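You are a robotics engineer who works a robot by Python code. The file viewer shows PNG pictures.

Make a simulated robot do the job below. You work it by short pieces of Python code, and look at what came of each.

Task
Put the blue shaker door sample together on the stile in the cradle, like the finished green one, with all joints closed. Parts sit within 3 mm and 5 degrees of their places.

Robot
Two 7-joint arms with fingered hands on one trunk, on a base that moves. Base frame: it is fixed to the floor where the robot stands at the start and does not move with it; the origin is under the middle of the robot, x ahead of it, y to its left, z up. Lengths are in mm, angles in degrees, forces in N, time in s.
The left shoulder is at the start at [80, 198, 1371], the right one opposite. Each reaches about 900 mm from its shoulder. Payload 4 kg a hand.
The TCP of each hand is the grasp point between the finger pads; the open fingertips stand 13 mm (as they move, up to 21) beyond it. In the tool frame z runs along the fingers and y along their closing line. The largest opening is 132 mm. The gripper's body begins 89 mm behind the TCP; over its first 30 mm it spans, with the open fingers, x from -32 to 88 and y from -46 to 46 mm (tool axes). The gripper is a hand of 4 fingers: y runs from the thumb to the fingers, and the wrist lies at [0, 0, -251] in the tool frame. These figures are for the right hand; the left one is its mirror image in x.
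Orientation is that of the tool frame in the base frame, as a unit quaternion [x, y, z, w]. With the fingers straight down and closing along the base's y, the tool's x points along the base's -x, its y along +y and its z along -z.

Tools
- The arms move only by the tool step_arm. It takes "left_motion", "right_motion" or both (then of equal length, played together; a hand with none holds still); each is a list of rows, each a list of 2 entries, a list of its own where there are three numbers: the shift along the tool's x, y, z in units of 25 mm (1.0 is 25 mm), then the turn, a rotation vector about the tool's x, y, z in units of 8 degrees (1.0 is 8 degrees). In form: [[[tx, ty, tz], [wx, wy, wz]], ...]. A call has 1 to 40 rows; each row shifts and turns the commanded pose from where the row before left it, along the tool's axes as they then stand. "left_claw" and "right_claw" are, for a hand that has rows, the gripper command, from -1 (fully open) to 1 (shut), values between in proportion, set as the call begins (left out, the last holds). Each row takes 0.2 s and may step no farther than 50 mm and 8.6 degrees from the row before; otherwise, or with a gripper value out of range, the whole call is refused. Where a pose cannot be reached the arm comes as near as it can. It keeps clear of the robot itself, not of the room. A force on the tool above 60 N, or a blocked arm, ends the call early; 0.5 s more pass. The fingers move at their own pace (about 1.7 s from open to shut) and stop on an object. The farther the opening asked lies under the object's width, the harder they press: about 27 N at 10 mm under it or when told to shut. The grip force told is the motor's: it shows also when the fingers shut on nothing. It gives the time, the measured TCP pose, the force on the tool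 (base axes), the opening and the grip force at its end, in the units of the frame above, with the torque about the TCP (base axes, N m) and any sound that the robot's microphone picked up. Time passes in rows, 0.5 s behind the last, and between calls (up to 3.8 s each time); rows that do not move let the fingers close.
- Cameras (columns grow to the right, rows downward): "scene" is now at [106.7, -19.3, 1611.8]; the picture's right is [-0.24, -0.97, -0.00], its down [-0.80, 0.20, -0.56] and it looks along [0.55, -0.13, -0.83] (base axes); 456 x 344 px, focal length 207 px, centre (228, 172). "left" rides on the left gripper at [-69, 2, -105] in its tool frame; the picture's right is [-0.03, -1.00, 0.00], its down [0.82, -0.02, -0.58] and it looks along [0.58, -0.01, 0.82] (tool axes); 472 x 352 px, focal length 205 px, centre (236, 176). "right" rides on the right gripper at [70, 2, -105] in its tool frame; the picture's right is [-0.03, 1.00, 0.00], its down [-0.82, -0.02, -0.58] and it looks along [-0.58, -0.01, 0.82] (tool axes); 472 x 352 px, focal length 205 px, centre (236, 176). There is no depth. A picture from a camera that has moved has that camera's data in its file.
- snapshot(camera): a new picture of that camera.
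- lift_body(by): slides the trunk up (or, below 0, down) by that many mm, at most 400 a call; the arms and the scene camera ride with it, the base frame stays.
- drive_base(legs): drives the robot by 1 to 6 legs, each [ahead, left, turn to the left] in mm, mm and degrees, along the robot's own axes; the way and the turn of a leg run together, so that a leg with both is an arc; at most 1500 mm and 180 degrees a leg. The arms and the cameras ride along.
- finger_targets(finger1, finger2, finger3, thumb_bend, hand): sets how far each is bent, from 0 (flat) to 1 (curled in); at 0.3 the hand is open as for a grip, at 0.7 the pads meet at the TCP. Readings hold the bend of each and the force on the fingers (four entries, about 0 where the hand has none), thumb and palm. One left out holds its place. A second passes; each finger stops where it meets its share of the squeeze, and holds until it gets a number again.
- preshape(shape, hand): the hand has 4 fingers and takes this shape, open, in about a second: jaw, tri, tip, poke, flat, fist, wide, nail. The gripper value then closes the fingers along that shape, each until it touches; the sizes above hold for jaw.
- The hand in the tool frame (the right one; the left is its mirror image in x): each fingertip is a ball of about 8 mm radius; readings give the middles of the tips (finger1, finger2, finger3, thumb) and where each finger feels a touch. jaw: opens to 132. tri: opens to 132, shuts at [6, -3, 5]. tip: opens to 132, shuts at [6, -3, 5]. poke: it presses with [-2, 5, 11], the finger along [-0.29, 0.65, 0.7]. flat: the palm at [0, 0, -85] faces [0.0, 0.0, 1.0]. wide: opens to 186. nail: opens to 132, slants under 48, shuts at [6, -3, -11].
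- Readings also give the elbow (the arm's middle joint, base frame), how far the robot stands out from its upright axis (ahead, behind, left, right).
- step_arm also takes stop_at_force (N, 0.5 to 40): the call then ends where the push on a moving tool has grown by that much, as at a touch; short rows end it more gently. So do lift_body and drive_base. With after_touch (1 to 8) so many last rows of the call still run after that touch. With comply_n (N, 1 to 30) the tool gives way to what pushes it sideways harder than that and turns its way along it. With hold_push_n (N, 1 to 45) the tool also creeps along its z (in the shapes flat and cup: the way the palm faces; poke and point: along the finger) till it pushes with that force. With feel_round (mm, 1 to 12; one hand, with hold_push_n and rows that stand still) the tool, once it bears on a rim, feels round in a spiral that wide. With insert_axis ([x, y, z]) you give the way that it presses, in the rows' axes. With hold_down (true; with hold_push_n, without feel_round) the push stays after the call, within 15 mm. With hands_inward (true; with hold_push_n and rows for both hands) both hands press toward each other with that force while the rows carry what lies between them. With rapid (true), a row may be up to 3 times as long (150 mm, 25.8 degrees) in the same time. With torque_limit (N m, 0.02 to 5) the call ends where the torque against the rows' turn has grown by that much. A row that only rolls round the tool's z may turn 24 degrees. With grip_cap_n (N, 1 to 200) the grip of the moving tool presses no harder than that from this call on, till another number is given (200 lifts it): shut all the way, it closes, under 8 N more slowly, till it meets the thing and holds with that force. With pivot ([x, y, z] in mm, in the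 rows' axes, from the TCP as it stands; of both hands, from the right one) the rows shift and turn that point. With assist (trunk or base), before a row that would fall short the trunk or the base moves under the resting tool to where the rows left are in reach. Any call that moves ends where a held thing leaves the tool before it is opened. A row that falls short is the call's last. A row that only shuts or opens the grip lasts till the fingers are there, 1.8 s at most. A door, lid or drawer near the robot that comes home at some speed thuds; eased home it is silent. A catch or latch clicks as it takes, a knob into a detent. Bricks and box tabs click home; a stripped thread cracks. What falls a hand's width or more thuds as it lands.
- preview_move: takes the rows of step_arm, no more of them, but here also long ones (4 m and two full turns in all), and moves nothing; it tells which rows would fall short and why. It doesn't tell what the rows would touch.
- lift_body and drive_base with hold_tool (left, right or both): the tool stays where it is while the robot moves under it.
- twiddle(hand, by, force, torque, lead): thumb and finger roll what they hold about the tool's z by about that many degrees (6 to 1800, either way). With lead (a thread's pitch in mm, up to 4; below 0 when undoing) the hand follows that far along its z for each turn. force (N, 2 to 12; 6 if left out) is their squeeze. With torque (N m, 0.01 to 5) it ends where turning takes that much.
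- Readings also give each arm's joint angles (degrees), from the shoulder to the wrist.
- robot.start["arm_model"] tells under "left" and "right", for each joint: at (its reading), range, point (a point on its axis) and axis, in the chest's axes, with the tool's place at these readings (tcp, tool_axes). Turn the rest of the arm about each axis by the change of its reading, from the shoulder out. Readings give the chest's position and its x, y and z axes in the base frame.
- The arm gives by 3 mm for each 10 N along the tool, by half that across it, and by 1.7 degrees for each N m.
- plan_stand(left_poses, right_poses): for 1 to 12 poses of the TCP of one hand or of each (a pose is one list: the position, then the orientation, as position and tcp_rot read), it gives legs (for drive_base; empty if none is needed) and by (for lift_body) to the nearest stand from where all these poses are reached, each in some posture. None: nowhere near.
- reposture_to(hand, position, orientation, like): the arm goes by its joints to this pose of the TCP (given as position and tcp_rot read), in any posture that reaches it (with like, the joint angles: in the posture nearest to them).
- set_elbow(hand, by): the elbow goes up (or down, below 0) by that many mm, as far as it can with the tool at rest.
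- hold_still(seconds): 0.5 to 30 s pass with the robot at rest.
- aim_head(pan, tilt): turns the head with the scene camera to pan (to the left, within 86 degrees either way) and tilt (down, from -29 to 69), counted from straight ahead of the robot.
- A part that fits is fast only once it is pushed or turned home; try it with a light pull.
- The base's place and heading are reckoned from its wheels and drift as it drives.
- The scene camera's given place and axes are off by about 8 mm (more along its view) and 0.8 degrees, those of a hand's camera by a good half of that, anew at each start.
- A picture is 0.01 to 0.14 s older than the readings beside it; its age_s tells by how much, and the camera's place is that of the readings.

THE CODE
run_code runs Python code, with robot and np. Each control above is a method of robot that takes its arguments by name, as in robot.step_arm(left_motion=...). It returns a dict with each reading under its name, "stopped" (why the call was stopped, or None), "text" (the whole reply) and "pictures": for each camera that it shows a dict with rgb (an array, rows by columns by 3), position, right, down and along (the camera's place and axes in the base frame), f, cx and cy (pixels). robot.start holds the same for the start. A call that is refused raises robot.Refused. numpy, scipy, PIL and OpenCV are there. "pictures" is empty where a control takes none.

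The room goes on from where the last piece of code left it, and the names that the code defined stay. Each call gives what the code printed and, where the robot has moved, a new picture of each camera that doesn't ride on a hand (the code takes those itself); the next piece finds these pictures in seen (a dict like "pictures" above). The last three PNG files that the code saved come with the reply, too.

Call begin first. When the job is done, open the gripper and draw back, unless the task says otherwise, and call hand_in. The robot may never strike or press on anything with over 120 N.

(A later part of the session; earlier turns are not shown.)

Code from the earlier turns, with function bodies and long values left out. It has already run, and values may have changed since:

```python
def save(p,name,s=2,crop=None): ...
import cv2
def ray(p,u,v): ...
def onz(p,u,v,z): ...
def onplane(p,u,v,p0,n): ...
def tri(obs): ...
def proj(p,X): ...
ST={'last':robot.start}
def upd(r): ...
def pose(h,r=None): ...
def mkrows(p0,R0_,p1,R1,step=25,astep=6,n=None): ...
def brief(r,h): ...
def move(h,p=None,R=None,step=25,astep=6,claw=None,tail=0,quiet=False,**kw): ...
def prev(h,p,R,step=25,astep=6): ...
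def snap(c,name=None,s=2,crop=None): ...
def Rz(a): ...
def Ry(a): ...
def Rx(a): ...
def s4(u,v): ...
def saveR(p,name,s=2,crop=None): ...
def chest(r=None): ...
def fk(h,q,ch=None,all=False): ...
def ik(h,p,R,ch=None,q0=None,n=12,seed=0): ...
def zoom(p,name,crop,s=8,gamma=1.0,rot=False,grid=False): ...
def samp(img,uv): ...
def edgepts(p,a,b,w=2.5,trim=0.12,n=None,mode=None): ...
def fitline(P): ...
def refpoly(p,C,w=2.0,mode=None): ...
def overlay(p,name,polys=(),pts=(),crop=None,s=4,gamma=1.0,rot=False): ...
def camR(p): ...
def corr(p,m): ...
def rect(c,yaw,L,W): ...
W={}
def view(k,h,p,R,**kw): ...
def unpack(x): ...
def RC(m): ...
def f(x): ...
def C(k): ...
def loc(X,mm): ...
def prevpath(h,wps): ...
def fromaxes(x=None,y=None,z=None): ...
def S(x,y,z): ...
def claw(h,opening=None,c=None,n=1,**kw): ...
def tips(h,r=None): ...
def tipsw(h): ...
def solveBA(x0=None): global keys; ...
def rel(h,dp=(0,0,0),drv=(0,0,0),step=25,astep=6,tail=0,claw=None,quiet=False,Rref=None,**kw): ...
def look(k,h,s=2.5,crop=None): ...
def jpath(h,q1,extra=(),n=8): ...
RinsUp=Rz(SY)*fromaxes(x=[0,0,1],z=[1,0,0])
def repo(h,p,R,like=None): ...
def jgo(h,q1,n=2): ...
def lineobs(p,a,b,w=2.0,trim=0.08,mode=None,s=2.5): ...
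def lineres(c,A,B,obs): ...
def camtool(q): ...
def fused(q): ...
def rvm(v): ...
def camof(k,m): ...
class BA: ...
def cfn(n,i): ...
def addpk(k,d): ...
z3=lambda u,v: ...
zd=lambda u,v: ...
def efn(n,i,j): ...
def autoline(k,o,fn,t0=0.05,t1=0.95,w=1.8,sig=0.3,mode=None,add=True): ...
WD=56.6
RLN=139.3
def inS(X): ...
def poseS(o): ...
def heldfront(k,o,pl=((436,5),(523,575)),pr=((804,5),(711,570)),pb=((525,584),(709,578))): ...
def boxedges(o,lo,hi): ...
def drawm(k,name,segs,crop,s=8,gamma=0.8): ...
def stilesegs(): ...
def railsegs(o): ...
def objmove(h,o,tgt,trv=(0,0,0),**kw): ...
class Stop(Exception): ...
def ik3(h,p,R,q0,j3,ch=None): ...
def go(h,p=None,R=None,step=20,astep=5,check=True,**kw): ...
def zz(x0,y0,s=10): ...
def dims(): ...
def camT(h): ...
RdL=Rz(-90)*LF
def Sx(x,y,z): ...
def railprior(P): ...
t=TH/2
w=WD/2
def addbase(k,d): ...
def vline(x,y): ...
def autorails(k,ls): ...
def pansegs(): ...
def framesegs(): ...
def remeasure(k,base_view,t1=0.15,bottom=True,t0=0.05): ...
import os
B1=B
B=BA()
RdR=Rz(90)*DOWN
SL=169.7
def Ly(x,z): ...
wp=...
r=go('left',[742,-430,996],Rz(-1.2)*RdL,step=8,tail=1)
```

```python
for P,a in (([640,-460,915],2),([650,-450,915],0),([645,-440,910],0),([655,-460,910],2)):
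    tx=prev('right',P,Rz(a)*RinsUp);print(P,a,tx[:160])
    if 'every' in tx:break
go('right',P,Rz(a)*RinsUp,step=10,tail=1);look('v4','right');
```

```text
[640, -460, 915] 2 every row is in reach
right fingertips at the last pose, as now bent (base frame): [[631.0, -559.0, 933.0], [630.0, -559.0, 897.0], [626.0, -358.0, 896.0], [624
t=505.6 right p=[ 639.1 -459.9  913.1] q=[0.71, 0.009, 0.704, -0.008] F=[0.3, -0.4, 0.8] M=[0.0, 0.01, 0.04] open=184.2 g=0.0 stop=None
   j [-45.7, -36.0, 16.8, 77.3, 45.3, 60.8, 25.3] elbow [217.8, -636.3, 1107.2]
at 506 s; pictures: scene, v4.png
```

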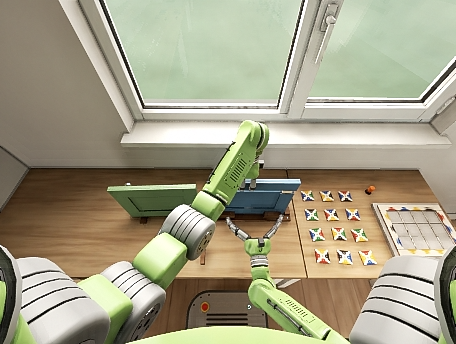

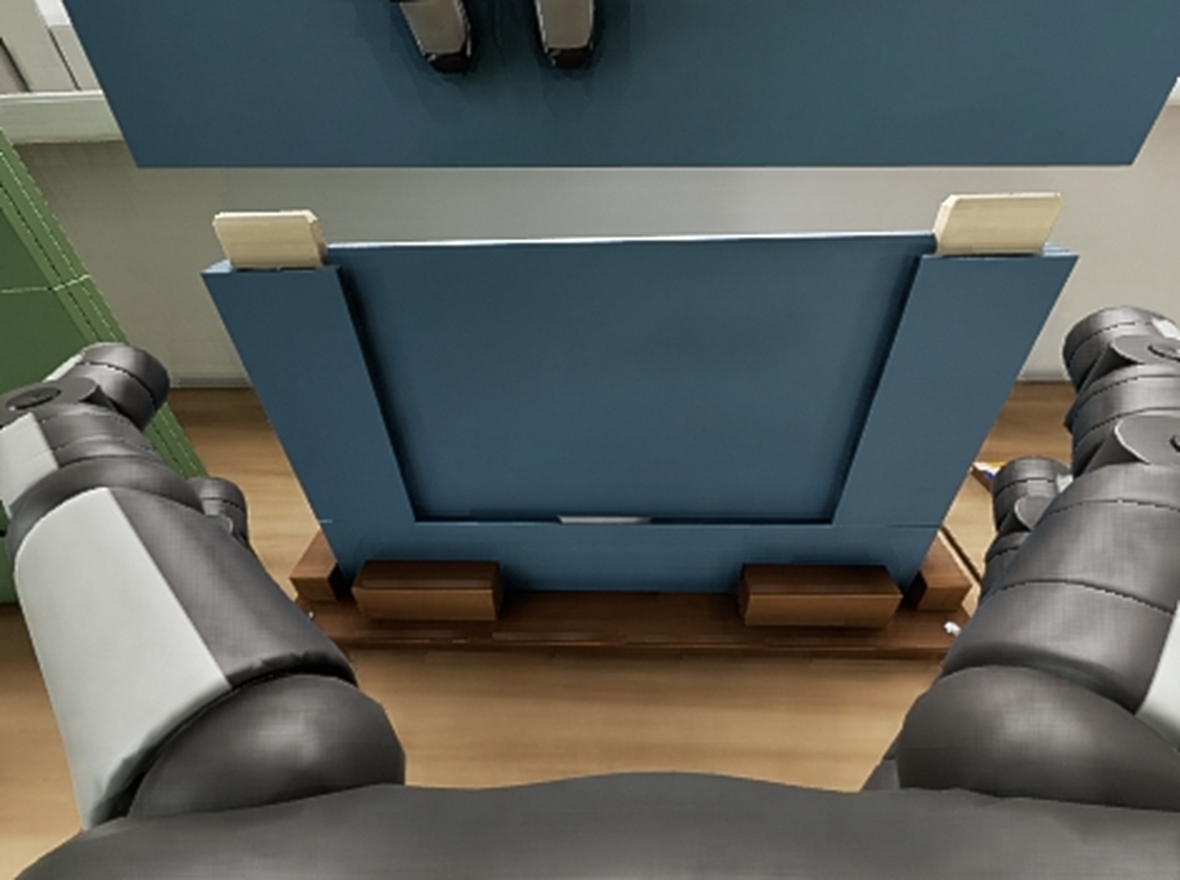

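```python
B2=B
B=BA()
for n in('m_right','m_left'):B.par(n,B1.P[n],[.4]*3+[.08]*3)
B.par('stile',B1.P['stile'],[10,10,0.8,0.6])
B.par('RL',np.r_[Sx(0,141.5,0),0,0,-1]);B.par('RR',np.r_[Sx(0,-141.5,0),0,0,-1]);B.extra.append(railprior)
B.par('top',np.r_[Sx(0,0,175),0,0,-1])
for k,o,X,uv in [('v4','RL',(-t,w,RLN),(202,274)),('v4','RL',(-t,-w,RLN),(337,270)),('v4','RL',(-t,-w,0),(415,521)),('v4','RL',(-t,w,0),(319,521)),
 ('v4','RR',(-t,w,RLN),(921,258)),('v4','RR',(-t,-w,RLN),(1079,256)),('v4','RR',(-t,w,0),(832,524)),('v4','RR',(-t,-w,0),(941,526)),
 ('v2','RL',(-t,w,RLN),(277,199)),('v2','RR',(-t,w,RLN),(615,252)),('v2','RR',(-t,-w,RLN),(744,269)),('v2','RR',(t,-w,RLN),(757,258)),('v2','RR',(-t,w,0),(614,488)),
 ('v3','RR',(-t,-w,RLN),(556,347)),('v3','RR',(t,-w,RLN),(582,339)),('v3','RR',(-t,w,RLN),(494,315)),
 ('v1','RR',(-t,w,RLN),(471,187)),('v1','RR',(-t,-w,RLN),(654,182)),('v1','RR',(-t,w,0),(519,515)),('v1','RR',(-t,-w,0),(641,520)),
 ('v4','top',(-t,SL,0),(138,168)),('v4','top',(-t,-SL,0),(1132,164)),
 ('v2','top',(-t,SL,0),(243,136)),('v2','top',(-t,SL,WD),(206,24)),('v2','top',(-t,-SL,0),(756,182)),('v2','top',(t,-SL,0),(771,177)),
 ('v3','top',(-t,-SL,0),(549,285)),('v3','top',(t,-SL,0),(580,278)),('v3','top',(t,-SL,WD),(577,134)),('v3','top',(-t,-SL,WD),(541,136))]:B.pt(k,o,X,uv,sig=0.6)
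addbase('v3',{0:(555,673),3:(657,598),1:(357,413)});addbase('v2',{0:(718,674),3:(775,565),1:(305,440)});addbase('v1',{0:(702,668)})
B.solve(show=['stile'])
def tl(x,y):return [[x,y,0],[x,y,WD]]
def bl(x):return [[x,-SL,0],[x,SL,0]]
md=[1,0.3,-0.5]
autorails('v4',[('RL',vline(-t,w),0.05,0.95),('RR',vline(-t,-w),0.25,0.95),('top',tl(-t,SL),0.05,0.6),('top',tl(-t,-SL),0.05,0.38),('top',bl(-t),0.02,0.98)])
autorails('v2',[('RL',vline(-t,w),0.05,0.95),('RR',vline(t,-w),0.05,0.95),('top',tl(-t,SL),0.05,0.95),('top',tl(t,-SL),0.05,0.7),('top',bl(-t),0.02,0.98)])
autorails('v3',[('RR',vline(t,-w),0.1,0.95),('top',tl(t,-SL),0.05,0.95),('top',bl(-t),0.02,0.7)])
autorails('v1',[('RR',vline(t,-w),0.6,0.95)])
B.solve(show=['stile','top','RL','RR'])
def report():
    for o in('RL','RR','top'):print(o,poseS(o))
    print('rail tops',inS(B.X('RL',[0,0,RLN+20])).round(2).tolist(),inS(B.X('RR',[0,0,RLN+20])).round(2).tolist(),'mortises',[inS(B.X('top',[0,y,0])).round(2).tolist() for y in(141.4,-141.4)],'tcp',inS(pose('left')[0]))
report()
def topsegs():return boxedges('top',[-t,-SL,0],[t,SL,WD])
drawm('v3','a.png',topsegs()+framesegs(),(110,30,250,170),7)
drawm('v2','b.png',topsegs()+framesegs(),(70,0,330,130),5)
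```

```text
cost 21.8 126 58
stile [744.02, -464.13, 779.09, -0.98] [0.68, 0.63, 0.49, 0.14]
  outlier v2 RR [614.0, 488.0] [0.9 2.6]
cost 31.0 154 58
stile [743.88, -464.16, 779.17, -1.0] [0.65, 0.61, 0.49, 0.13]
RL [746.38, -322.77, 779.12, 0.01, -0.06, -0.87] [0.82, 0.68, 0.52, 0.2, 0.28, 0.53]
RR [741.42, -605.25, 779.27, 0.05, 0.07, -1.22] [0.59, 0.58, 0.48, 0.12, 0.17, 0.41]
top [739.95, -464.94, 952.72, 1.49, 0.56, 0.08] [0.55, 0.54, 0.5, 0.07, 0.33, 0.12]
  outlier v2 RR [614.0, 488.0] [1.  2.4]
  outlier v3 RR [556.0, 347.0] [-1.8  0.6]
RL ([0.03, 141.41, -0.05], [0.01, -0.06, 0.13])
RR ([0.01, -141.11, 0.1], [0.05, 0.07, -0.22])
top ([-3.92, -0.85, 173.55], [1.48, 0.57, 1.08])
rail tops [-0.14, 141.37, 159.25] [0.21, -141.26, 159.4] mortises [[-6.57, 140.47, 177.22], [-1.26, -142.18, 169.88]] tcp [ -2.   34.7 215.6]
at 506 s; pictures: a.png, b.png
```

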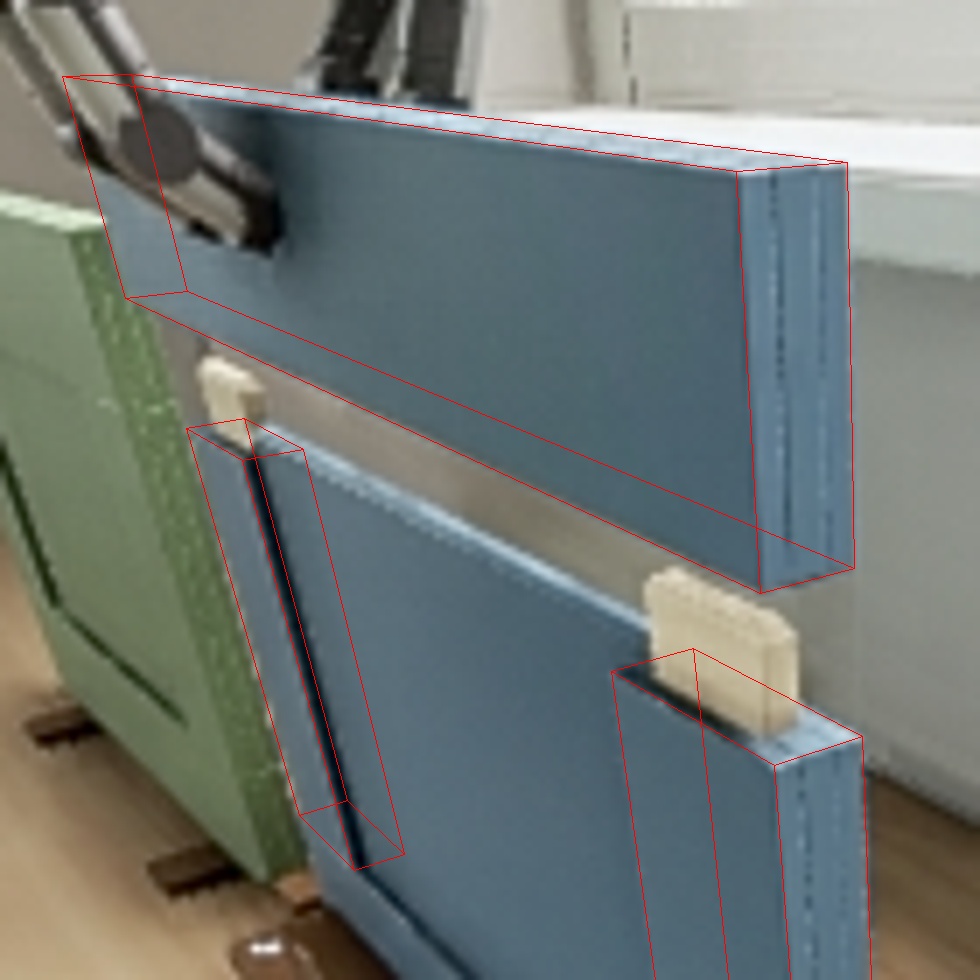

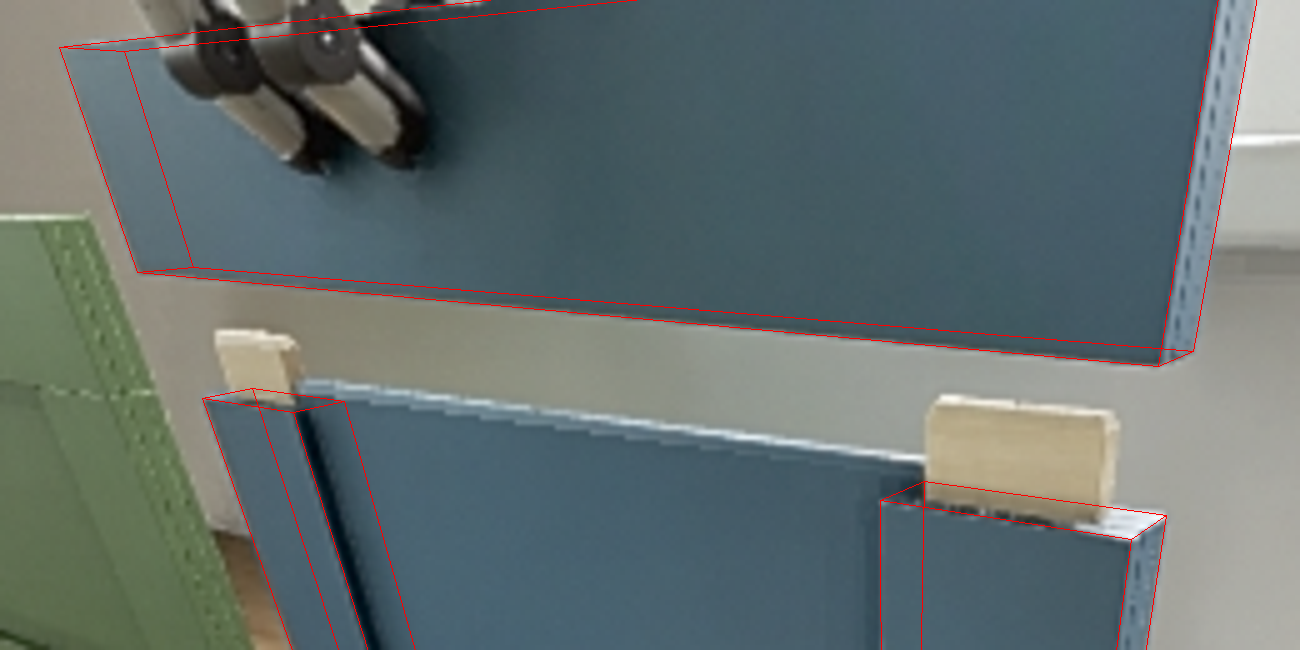

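```python
def remtop(k,bv,t1=(0.7,0.45),t0=0.06,sig=(1.5,1.5,1.5,.3,.3,.2)):
    look(k,'right');B.view(k)
    W[k]['fz']=fused(W[bv]);B.P['v_'+k]=B.P['v_'+bv].copy()
    B.obs=[o for o in B.obs if o[1]!='top']
    sh=cv2.phaseCorrelate(W[bv]['rgb'][200:290,110:380,1].astype(float),W[k]['rgb'][200:290,110:380,1].astype(float))[0];print('static shift',np.round(sh,2))
    for fn,a,b in[(tl(-t,SL),t0,t1[0]),(tl(-t,-SL),t0,t1[1]),(bl(-t),0.17,0.83)]:
        l=autoline(k,'top',fn,a,b,w=3,mode=md,add=False);B.ln(k,'top',fn,l-np.array(sh),0.2)
    B.pr['top']=(B.P['top'].copy(),np.array(sig))
    B.solve(free=['top'],views=[k]);print(poseS('top'),'mortises',[inS(B.X('top',[0,y,0])).round(2).tolist() for y in(141.4,-141.4)])
objmove('left','top',[0,0.05,164],step=3,astep=0.6,tail=2)
remtop('v6','v4')
```

```text
shift [  4.2   1.9 -10.5] turn [-1.5 -0.5 -1.1]
t=507.4 left p=[ 745.  -427.8  984.5] q=[-0.694, 0.72, -0.012, -0.008] F=[0.7, -0.2, -2.8] M=[0.03, 0.05, 0.0] open=15.8 g=26.9 stop=None
static shift [-0.  0.]
cost 0.9 24 6
top [743.44, -464.48, 943.43, 0.12, 0.09, -1.02] [0.14, 0.44, 0.12, 0.07, 0.25, 0.19]
([-0.43, -0.33, 164.26], [0.12, 0.09, -0.02]) mortises [[-0.38, 141.07, 164.55], [-0.49, -141.73, 163.98]]
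at 508 s; pictures: scene, v6.png
```

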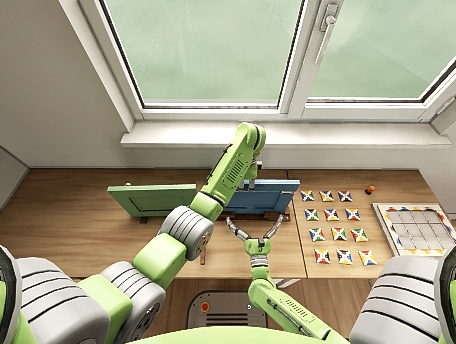

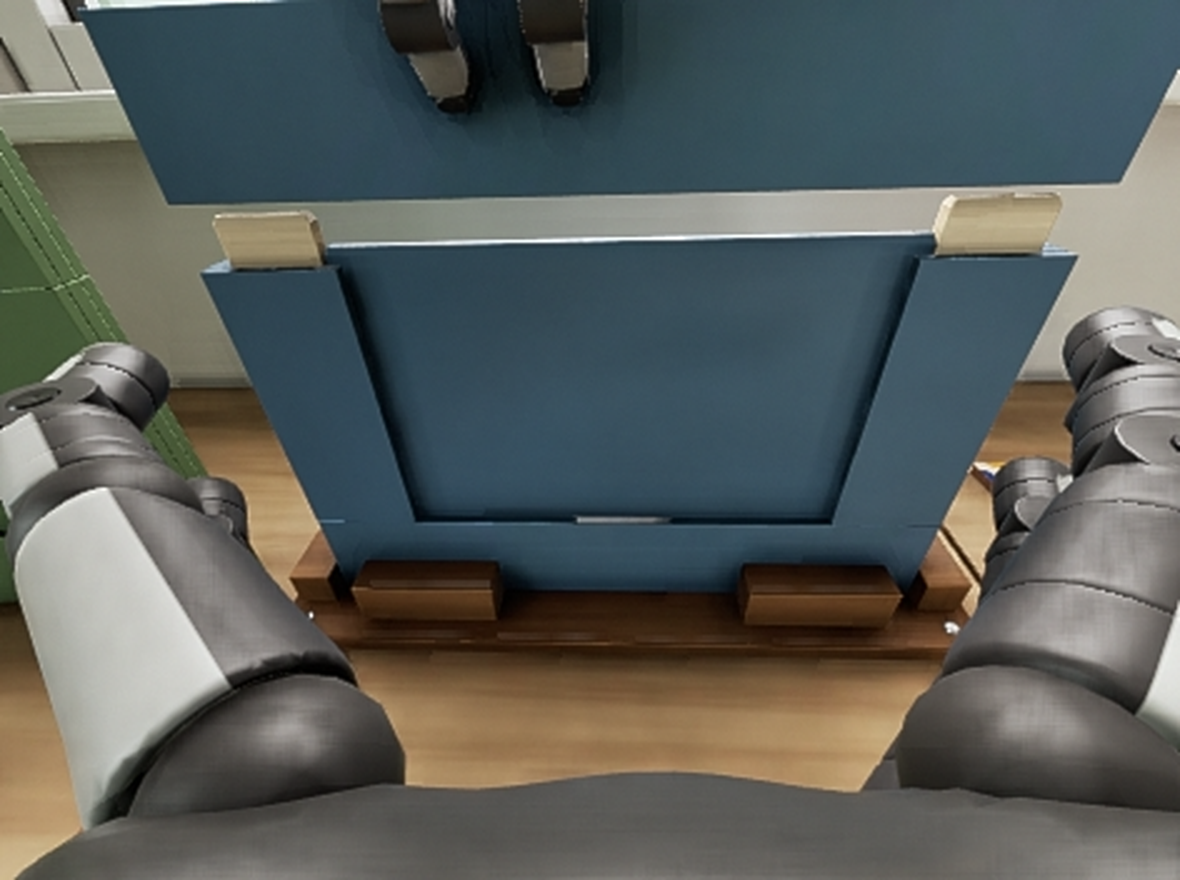

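```python
objmove('left','top',[0,0.05,161],step=1,tail=2)
remtop('v7','v4');os.remove('v7.png')
r=objmove('left','top',[0,0.05,151],step=0.8,tail=2,stop_at_force=4);print(r.get('left_mean force'),r['left_moment'])
look('v8','right');
```

```text
shift [ 0.4  0.5 -3.3] turn [-0.1 -0.1  0. ]
t=509.2 left p=[ 746.  -427.6  981.8] q=[-0.695, 0.719, -0.012, -0.008] F=[-0.3, -0.2, -2.5] M=[0.09, 0.0, 0.0] open=15.8 g=26.8 stop=None
static shift [0. 0.]
cost 0.9 24 6
top [743.89, -463.94, 940.13, 0.15, 0.09, -1.0] [0.14, 0.44, 0.12, 0.07, 0.25, 0.19]
([0.0, 0.22, 160.96], [0.15, 0.09, 0.0]) mortises [[0.0, 141.62, 161.34], [0.01, -141.18, 160.58]]
shift [ -0.1  -0.1 -10.1] turn [-0.2 -0.1 -0. ]
t=512.9 left p=[ 747.4 -427.9  970.5] q=[-0.695, 0.719, -0.016, -0.005] F=[-1.3, 0.1, -3.4] M=[0.11, -0.01, -0.03] open=15.8 g=26.9 stop=None
[-0.33, 0.15, -2.59] [0.11, -0.01, -0.03]
at 513 s; pictures: scene, v8.png
```

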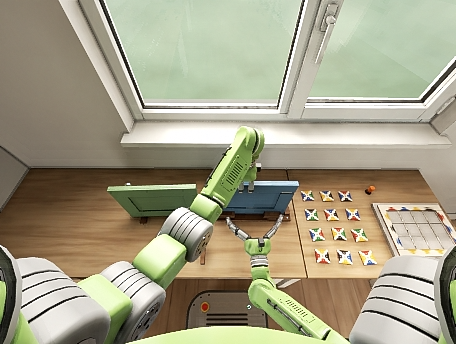

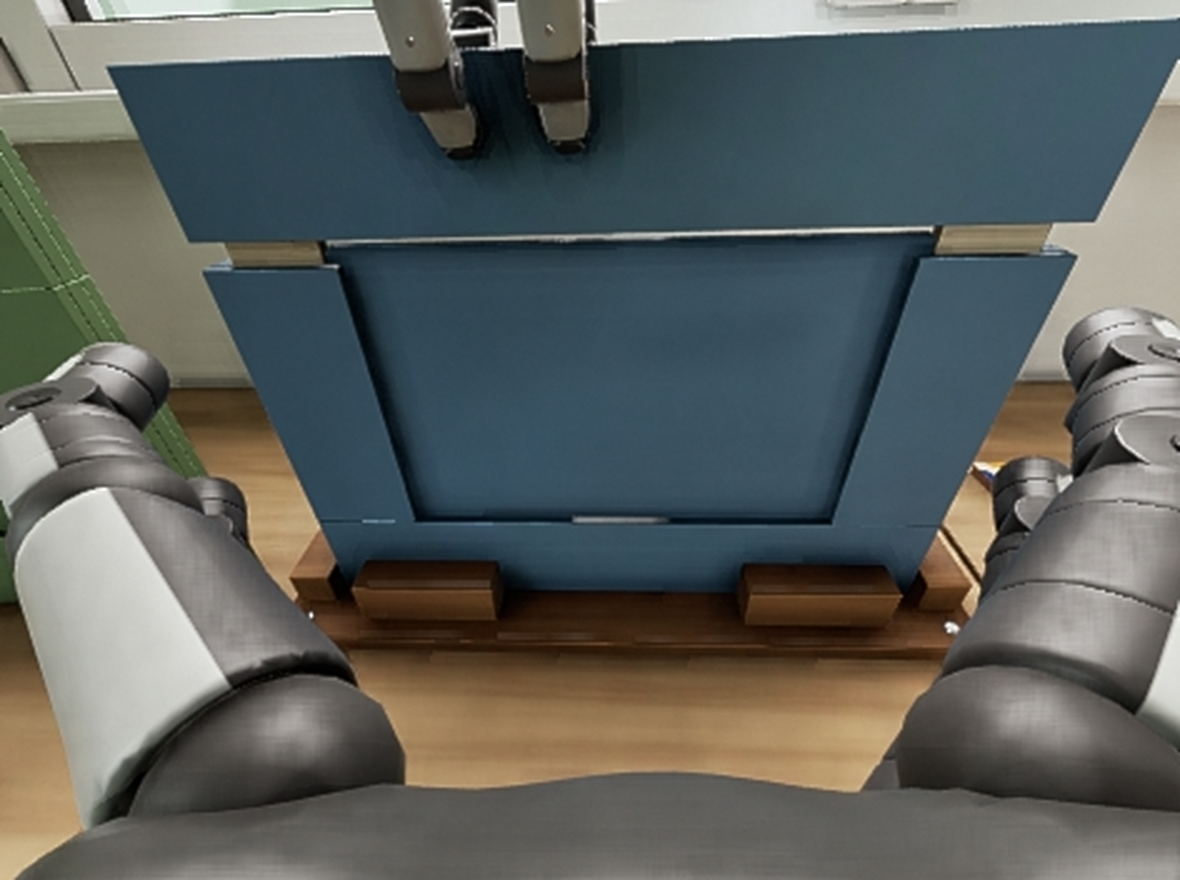

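```python
r=rel('left',[-0.6,0,-20],step=0.8,tail=2,stop_at_force=15);print(r.get('left_mean force'),r['left_moment'])
look('v9','right');print(ST['last']['left_mean force'],ST['last']['left_moment'],ST['last'].get('left_touch'))
```

```text
t=518.9 left p=[ 748.1 -429.   960.8] q=[-0.695, 0.719, -0.014, -0.007] F=[-0.4, 0.4, 1.8] M=[0.12, 0.02, -0.02] open=16.0 g=26.3 stop=stopped in row 25 (left hand): the force on the tool changed by as much as was asked; the commanded pose now lies on the row's line, as far along as the tool got
None [0.12, 0.02, -0.02]
[-0.63, 1.0, 0.61] [0.13, 0.05, -0.02] [[-18.0, 9.5, 4.2], [17.5, 9.8, 4.6], [18.2, -9.0, 5.2], [-18.3, -8.7, 3.8]]
at 519 s; pictures: scene, v9.png
```

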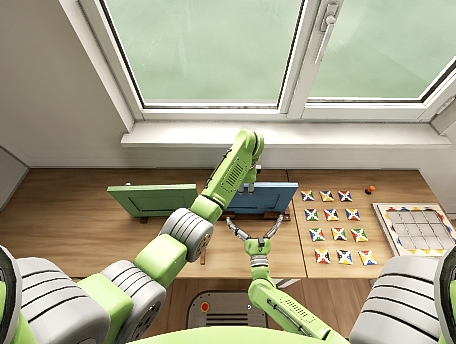

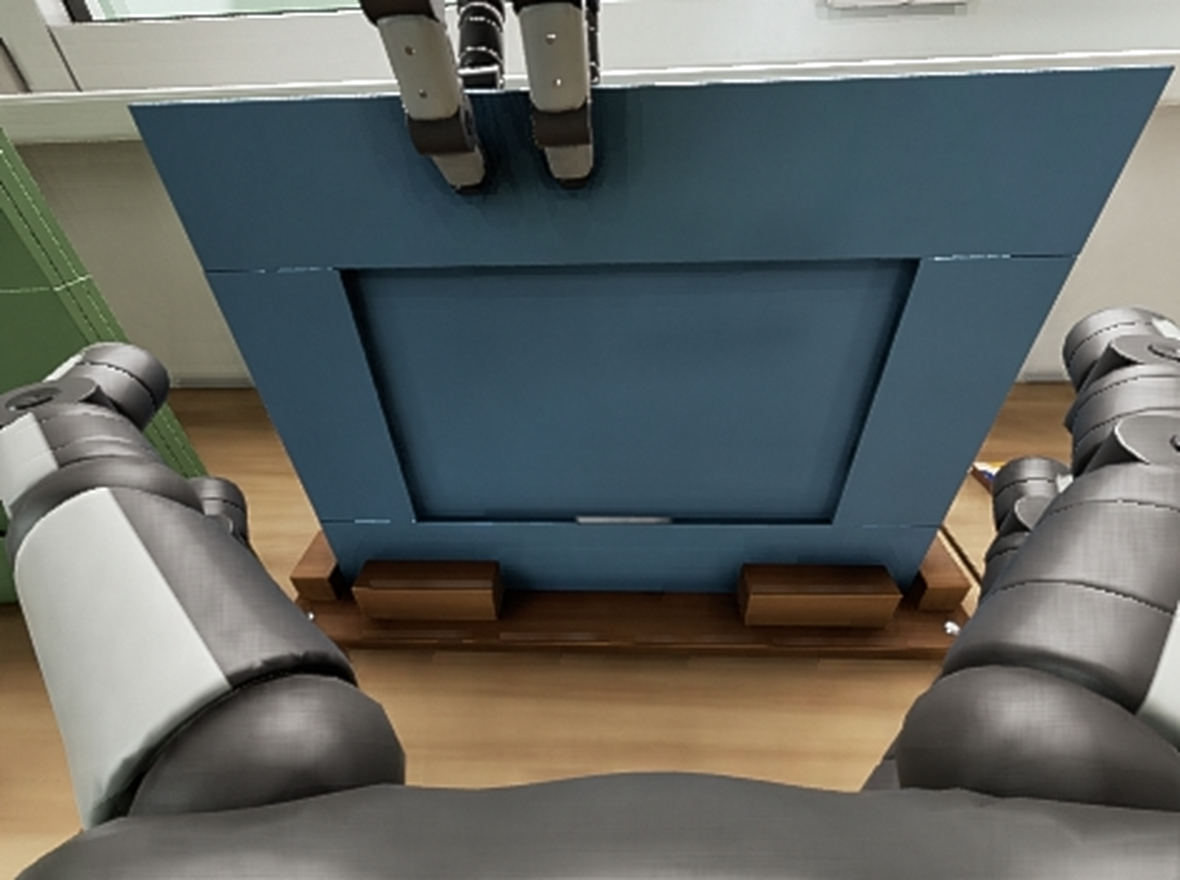

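```python
rel('left',[-1.6,0.3,0],step=1,tail=1)
r=rel('left',[0,0,-10],step=0.8,tail=2,stop_at_force=22)
upd(robot.hold_still(seconds=1));F=np.array(ST['last']['left_mean force']);print(F)
if F[2]>2:rel('left',[0,0,min(3,F[2]*0.3)],step=1,tail=1)
r=claw('left',50,n=2);brief(r,'left')
rel('left',[0,0,80],step=10)
go('left',[640,-300,1050],RdL)
look('w1','right')
B.obs=[o for o in B.obs if o[1]!='top']
B.P['top']=np.r_[Sx(0.5,0,139.4),0,0,B.P['stile'][3]]
remtop('w1','v4',t1=(0.9,0.9),t0=0.1,sig=(3,3,3,1,1,1))
```

```text
t=520.2 left p=[ 744.6 -428.8  960. ] q=[-0.694, 0.72, -0.015, -0.006] F=[-0.8, 0.1, -0.8] M=[0.09, -0.01, -0.04] open=15.8 g=27.4 stop=None
t=523.4 left p=[ 745.3 -428.9  959.7] q=[-0.693, 0.72, -0.019, -0.003] F=[-0.5, 2.4, 17.0] M=[0.14, 0.09, 0.06] open=16.0 g=26.9 stop=None
[-0.1  2.7 17.8]
t=525.3 left p=[ 745.2 -428.8  959.8] q=[-0.695, 0.719, -0.017, -0.006] F=[0.2, 1.7, 12.1] M=[0.12, 0.03, 0.04] open=16.0 g=27.2 stop=None
t=528.0 left p=[ 747.  -428.9  959.9] q=[-0.694, 0.719, -0.015, -0.008] F=[0.7, -0.3, 0.4] M=[-0.02, -0.02, 0.01] open=50.6 g=0.1 stop=None
t=530.3 left p=[ 744.5 -428.5 1034. ] q=[-0.694, 0.719, -0.015, -0.007] F=[-0.2, 0.0, 0.0] M=[0.02, 0.01, -0.02] open=50.6 g=0.1 stop=None
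t=532.6 left p=[ 641.2 -299.2 1047.8] q=[-0.707, 0.708, -0.001, 0.001] F=[-0.8, -0.3, -0.5] M=[0.01, 0.0, -0.01] open=50.4 g=0.1 stop=None
   j [-22.9, -31.1, 85.6, 60.6, 115.0, 153.8, -41.4] elbow [373.5, -181.4, 1200.9]
static shift [ 0.3 -0. ]
cost 0.7 24 6
top [744.57, -465.49, 918.66, 0.02, -0.05, -1.01] [0.21, 1.27, 0.14, 0.18, 0.29, 0.59]
([0.71, -1.32, 139.5], [0.02, -0.05, -0.01]) mortises [[0.74, 140.08, 139.55], [0.68, -142.72, 139.44]]
at 534 s; pictures: scene, w1.png
```

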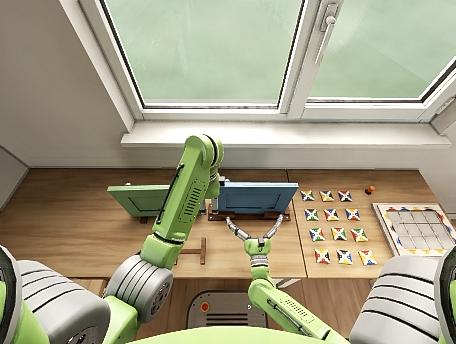

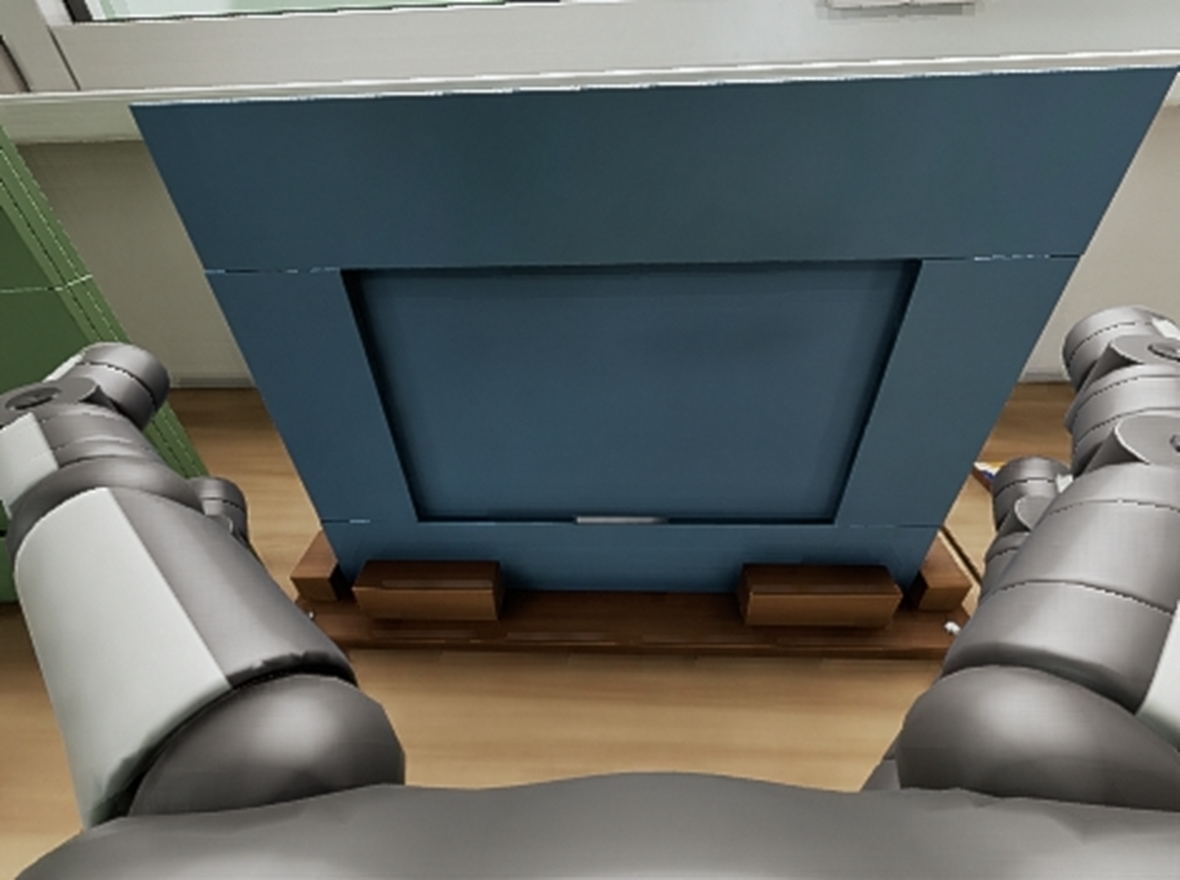

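```python
go('right',[660,-600,885],Rz(20)*RinsUp)
go('right',[640,-650,900],Rz(30)*RinsUp)
go('right',[680,-739,930],Rz(52)*RinsUp,tail=1);look('w2','right')
go('left',[770,-290,1075],RdL,tail=1);look('w3','left',2)
go('left',[620,-200,1040],RdL)
go('right',[640,-700,930],Rz(25)*RinsUp)
upd(robot.preshape(shape='jaw',hand='right'));upd(robot.preshape(shape='jaw',hand='left'))
r=upd(robot.drive_base(legs=[[-200,0,0]]))
go('left',[440,20,990],RdL)
upd(robot.aim_head(pan=0,tilt=48))
sc=snap('scene','s.png',4,(90,130,400,270))
```

```text
Traceback (most recent call last):
  File "code113", line 2, in <module>
    go('right',[660,-600,885],Rz(20)*RinsUp)
    ~~^^^^^^^^^^^^^^^^^^^^^^^^^^^^^^^^^^^^^^
  File "code54", line 8, in go
    if 'every row is in reach' not in t:raise Stop('preview: '+t)
                                        ^^^^^^^^^^^^^^^^^^^^^^^^^
Stop: preview: right hand would fall short: row 4, 5, 6, 7, 8 (row 4: the arm would meet the robot's body; short by 7.0 mm and 1.0 degrees; another posture of the arm reaches the last pose; with assist the robot looks for a place from which the rows are in reach)
right fingertips at the last pose, as now bent (base frame): [[682.0, -698.0, 903.0], [682.0, -698.0, 867.0], [616.0, -509.0, 867.0], [614.0, -509.0, 903.0]]
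at 534 s; pictures: scene
```

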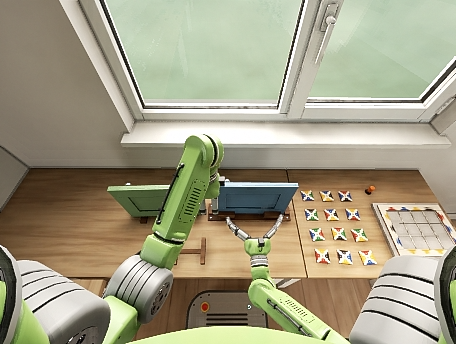

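```python
go('right',[662,-470,875],Rz(4)*RinsUp)
go('right',[662,-600,880],Rz(20)*RinsUp)
go('right',[640,-650,900],Rz(30)*RinsUp)
go('right',[680,-739,945],Rz(52)*RinsUp,tail=1);look('w2','right')
go('left',[770,-290,1075],RdL,tail=1);look('w3','left',2)
go('left',[620,-200,1040],RdL)
go('right',[640,-700,930],Rz(25)*RinsUp)
upd(robot.preshape(shape='jaw',hand='right'));upd(robot.preshape(shape='jaw',hand='left'))
r=upd(robot.drive_base(legs=[[-200,0,0]]))
go('left',[440,20,990],RdL)
upd(robot.aim_head(pan=0,tilt=48))
sc=snap('scene','s.png',4,(90,130,400,270))
```

```text
t=534.6 right p=[ 662.5 -470.4  873.6] q=[0.708, 0.018, 0.706, -0.019] F=[0.2, 0.1, -1.2] M=[0.03, 0.01, -0.05] open=184.2 g=0.1 stop=None
   j [-31.8, -27.1, 10.6, 67.9, 26.3, 54.1, 45.2] elbow [225.8, -593.9, 1093.8]
t=536.4 right p=[ 660.2 -600.8  882.5] q=[0.696, 0.115, 0.699, -0.117] F=[0.1, -0.7, -0.1] M=[-0.02, -0.02, 0.02] open=184.2 g=0.1 stop=None
   j [47.1, -20.3, 10.7, 64.6, -100.3, 84.6, 118.1] elbow [268.5, -511.4, 1083.8]
t=537.4 right p=[ 640.6 -648.1  899. ] q=[0.685, 0.179, 0.684, -0.175] F=[-0.1, 0.2, -0.4] M=[0.0, -0.02, 0.03] open=184.2 g=0.1 stop=None
   j [61.2, -11.6, 11.5, 60.7, -126.2, 110.4, 114.5] elbow [303.0, -550.6, 1081.8]
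t=539.2 right p=[ 680.1 -740.9  944.5] q=[0.639, 0.304, 0.639, -0.303] F=[-1.0, 0.2, 0.3] M=[-0.02, 0.0, 0.01] open=184.0 g=0.1 stop=None
   j [59.8, 36.4, -4.5, 21.8, -154.5, 136.5, 90.2] elbow [412.6, -736.6, 1157.7]
t=541.6 left p=[ 768.7 -288.9 1074.3] q=[-0.707, 0.708, 0.002, 0.0] F=[0.8, -0.7, 0.5] M=[0.01, -0.02, 0.03] open=50.4 g=0.0 stop=None
   j [-15.5, 3.9, 72.6, 36.3, 119.8, 148.0, -44.0] elbow [482.4, -203.4, 1241.1]
t=544.3 left p=[ 620.6 -198.4 1041.1] q=[0.707, -0.707, 0.002, 0.004] F=[0.3, -0.5, -1.1] M=[0.01, 0.01, -0.01] open=50.4 g=0.1 stop=None
   j [-6.9, -45.7, 89.5, 70.2, 118.0, 151.0, -54.8] elbow [328.7, -157.0, 1202.8]
t=546.1 right p=[ 639.4 -700.6  930.3] q=[0.692, 0.148, 0.691, -0.151] F=[-0.4, -0.6, -0.7] M=[0.03, 0.01, 0.02] open=184.0 g=0.0 stop=None
   j [66.5, -9.4, 9.3, 67.6, -126.8, 111.4, 121.5] elbow [306.3, -556.8, 1079.7]
t=553.8 left p=[441.5  21.9 989.1] q=[0.708, -0.706, 0.0, 0.001] F=[1.0, 0.1, -0.4] M=[-0.02, 0.0, -0.03] open=131.3 g=0.1 stop=None
   j [28.2, -24.8, 72.5, 61.8, 125.2, 141.2, -82.3] elbow [174.9, -114.2, 1172.9]
at 555 s; pictures: scene, w2.png, w3.png, s.png
```

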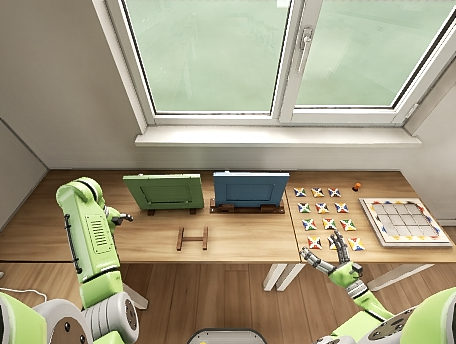

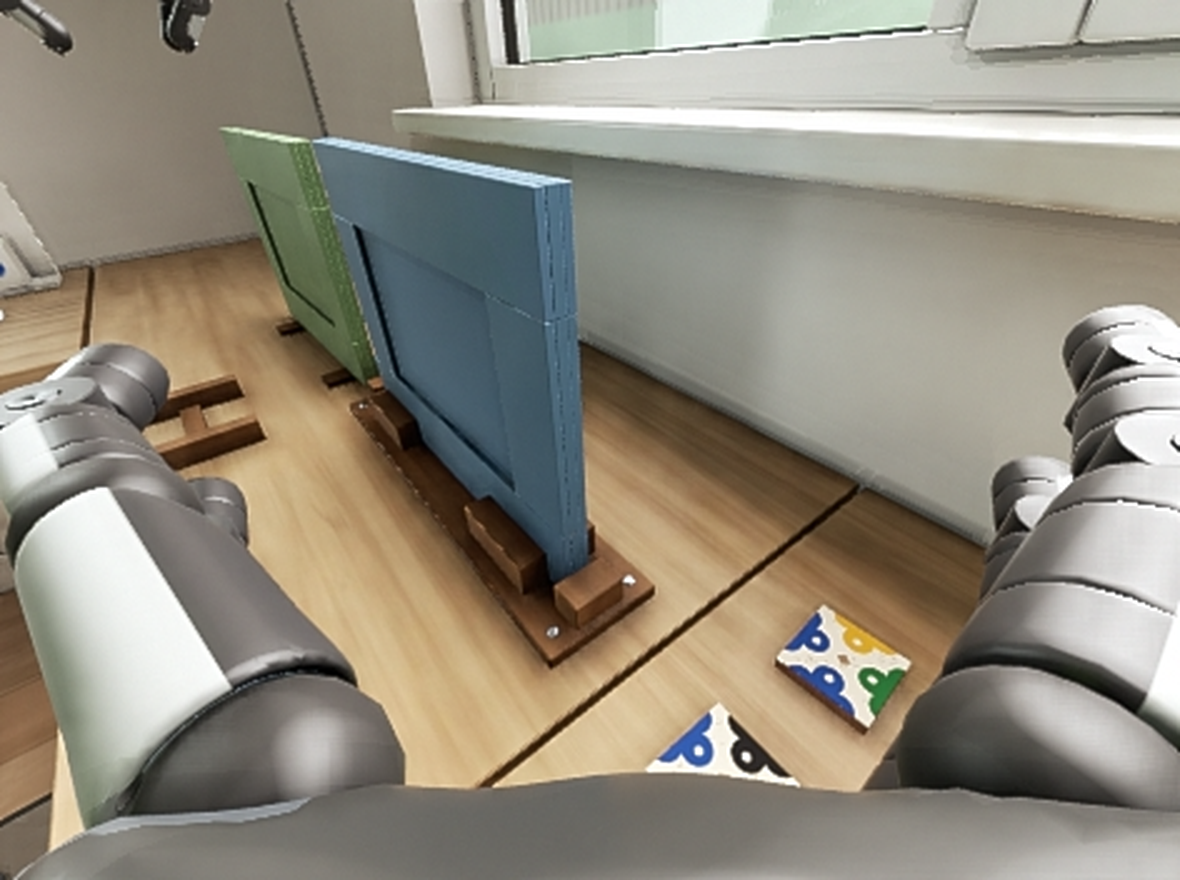

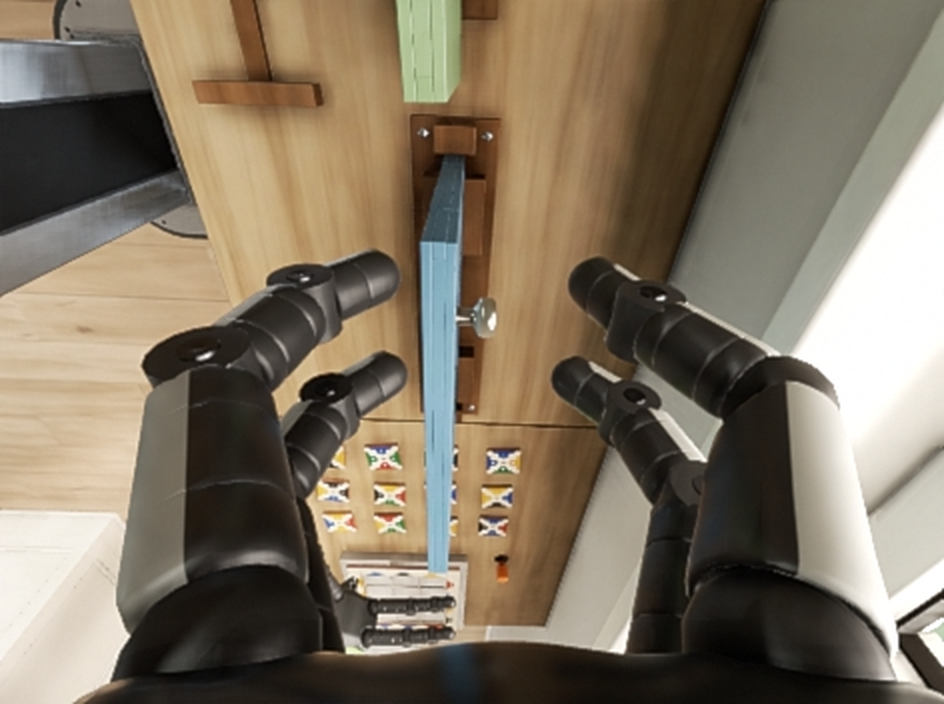

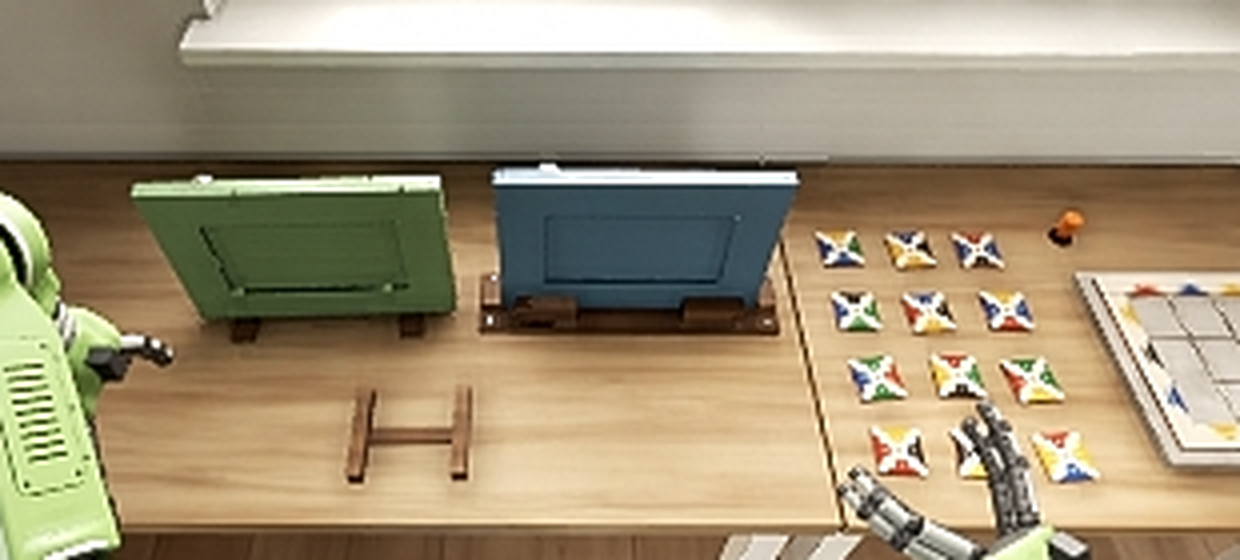

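Request:
hand_in()

```text
Handed in.
```

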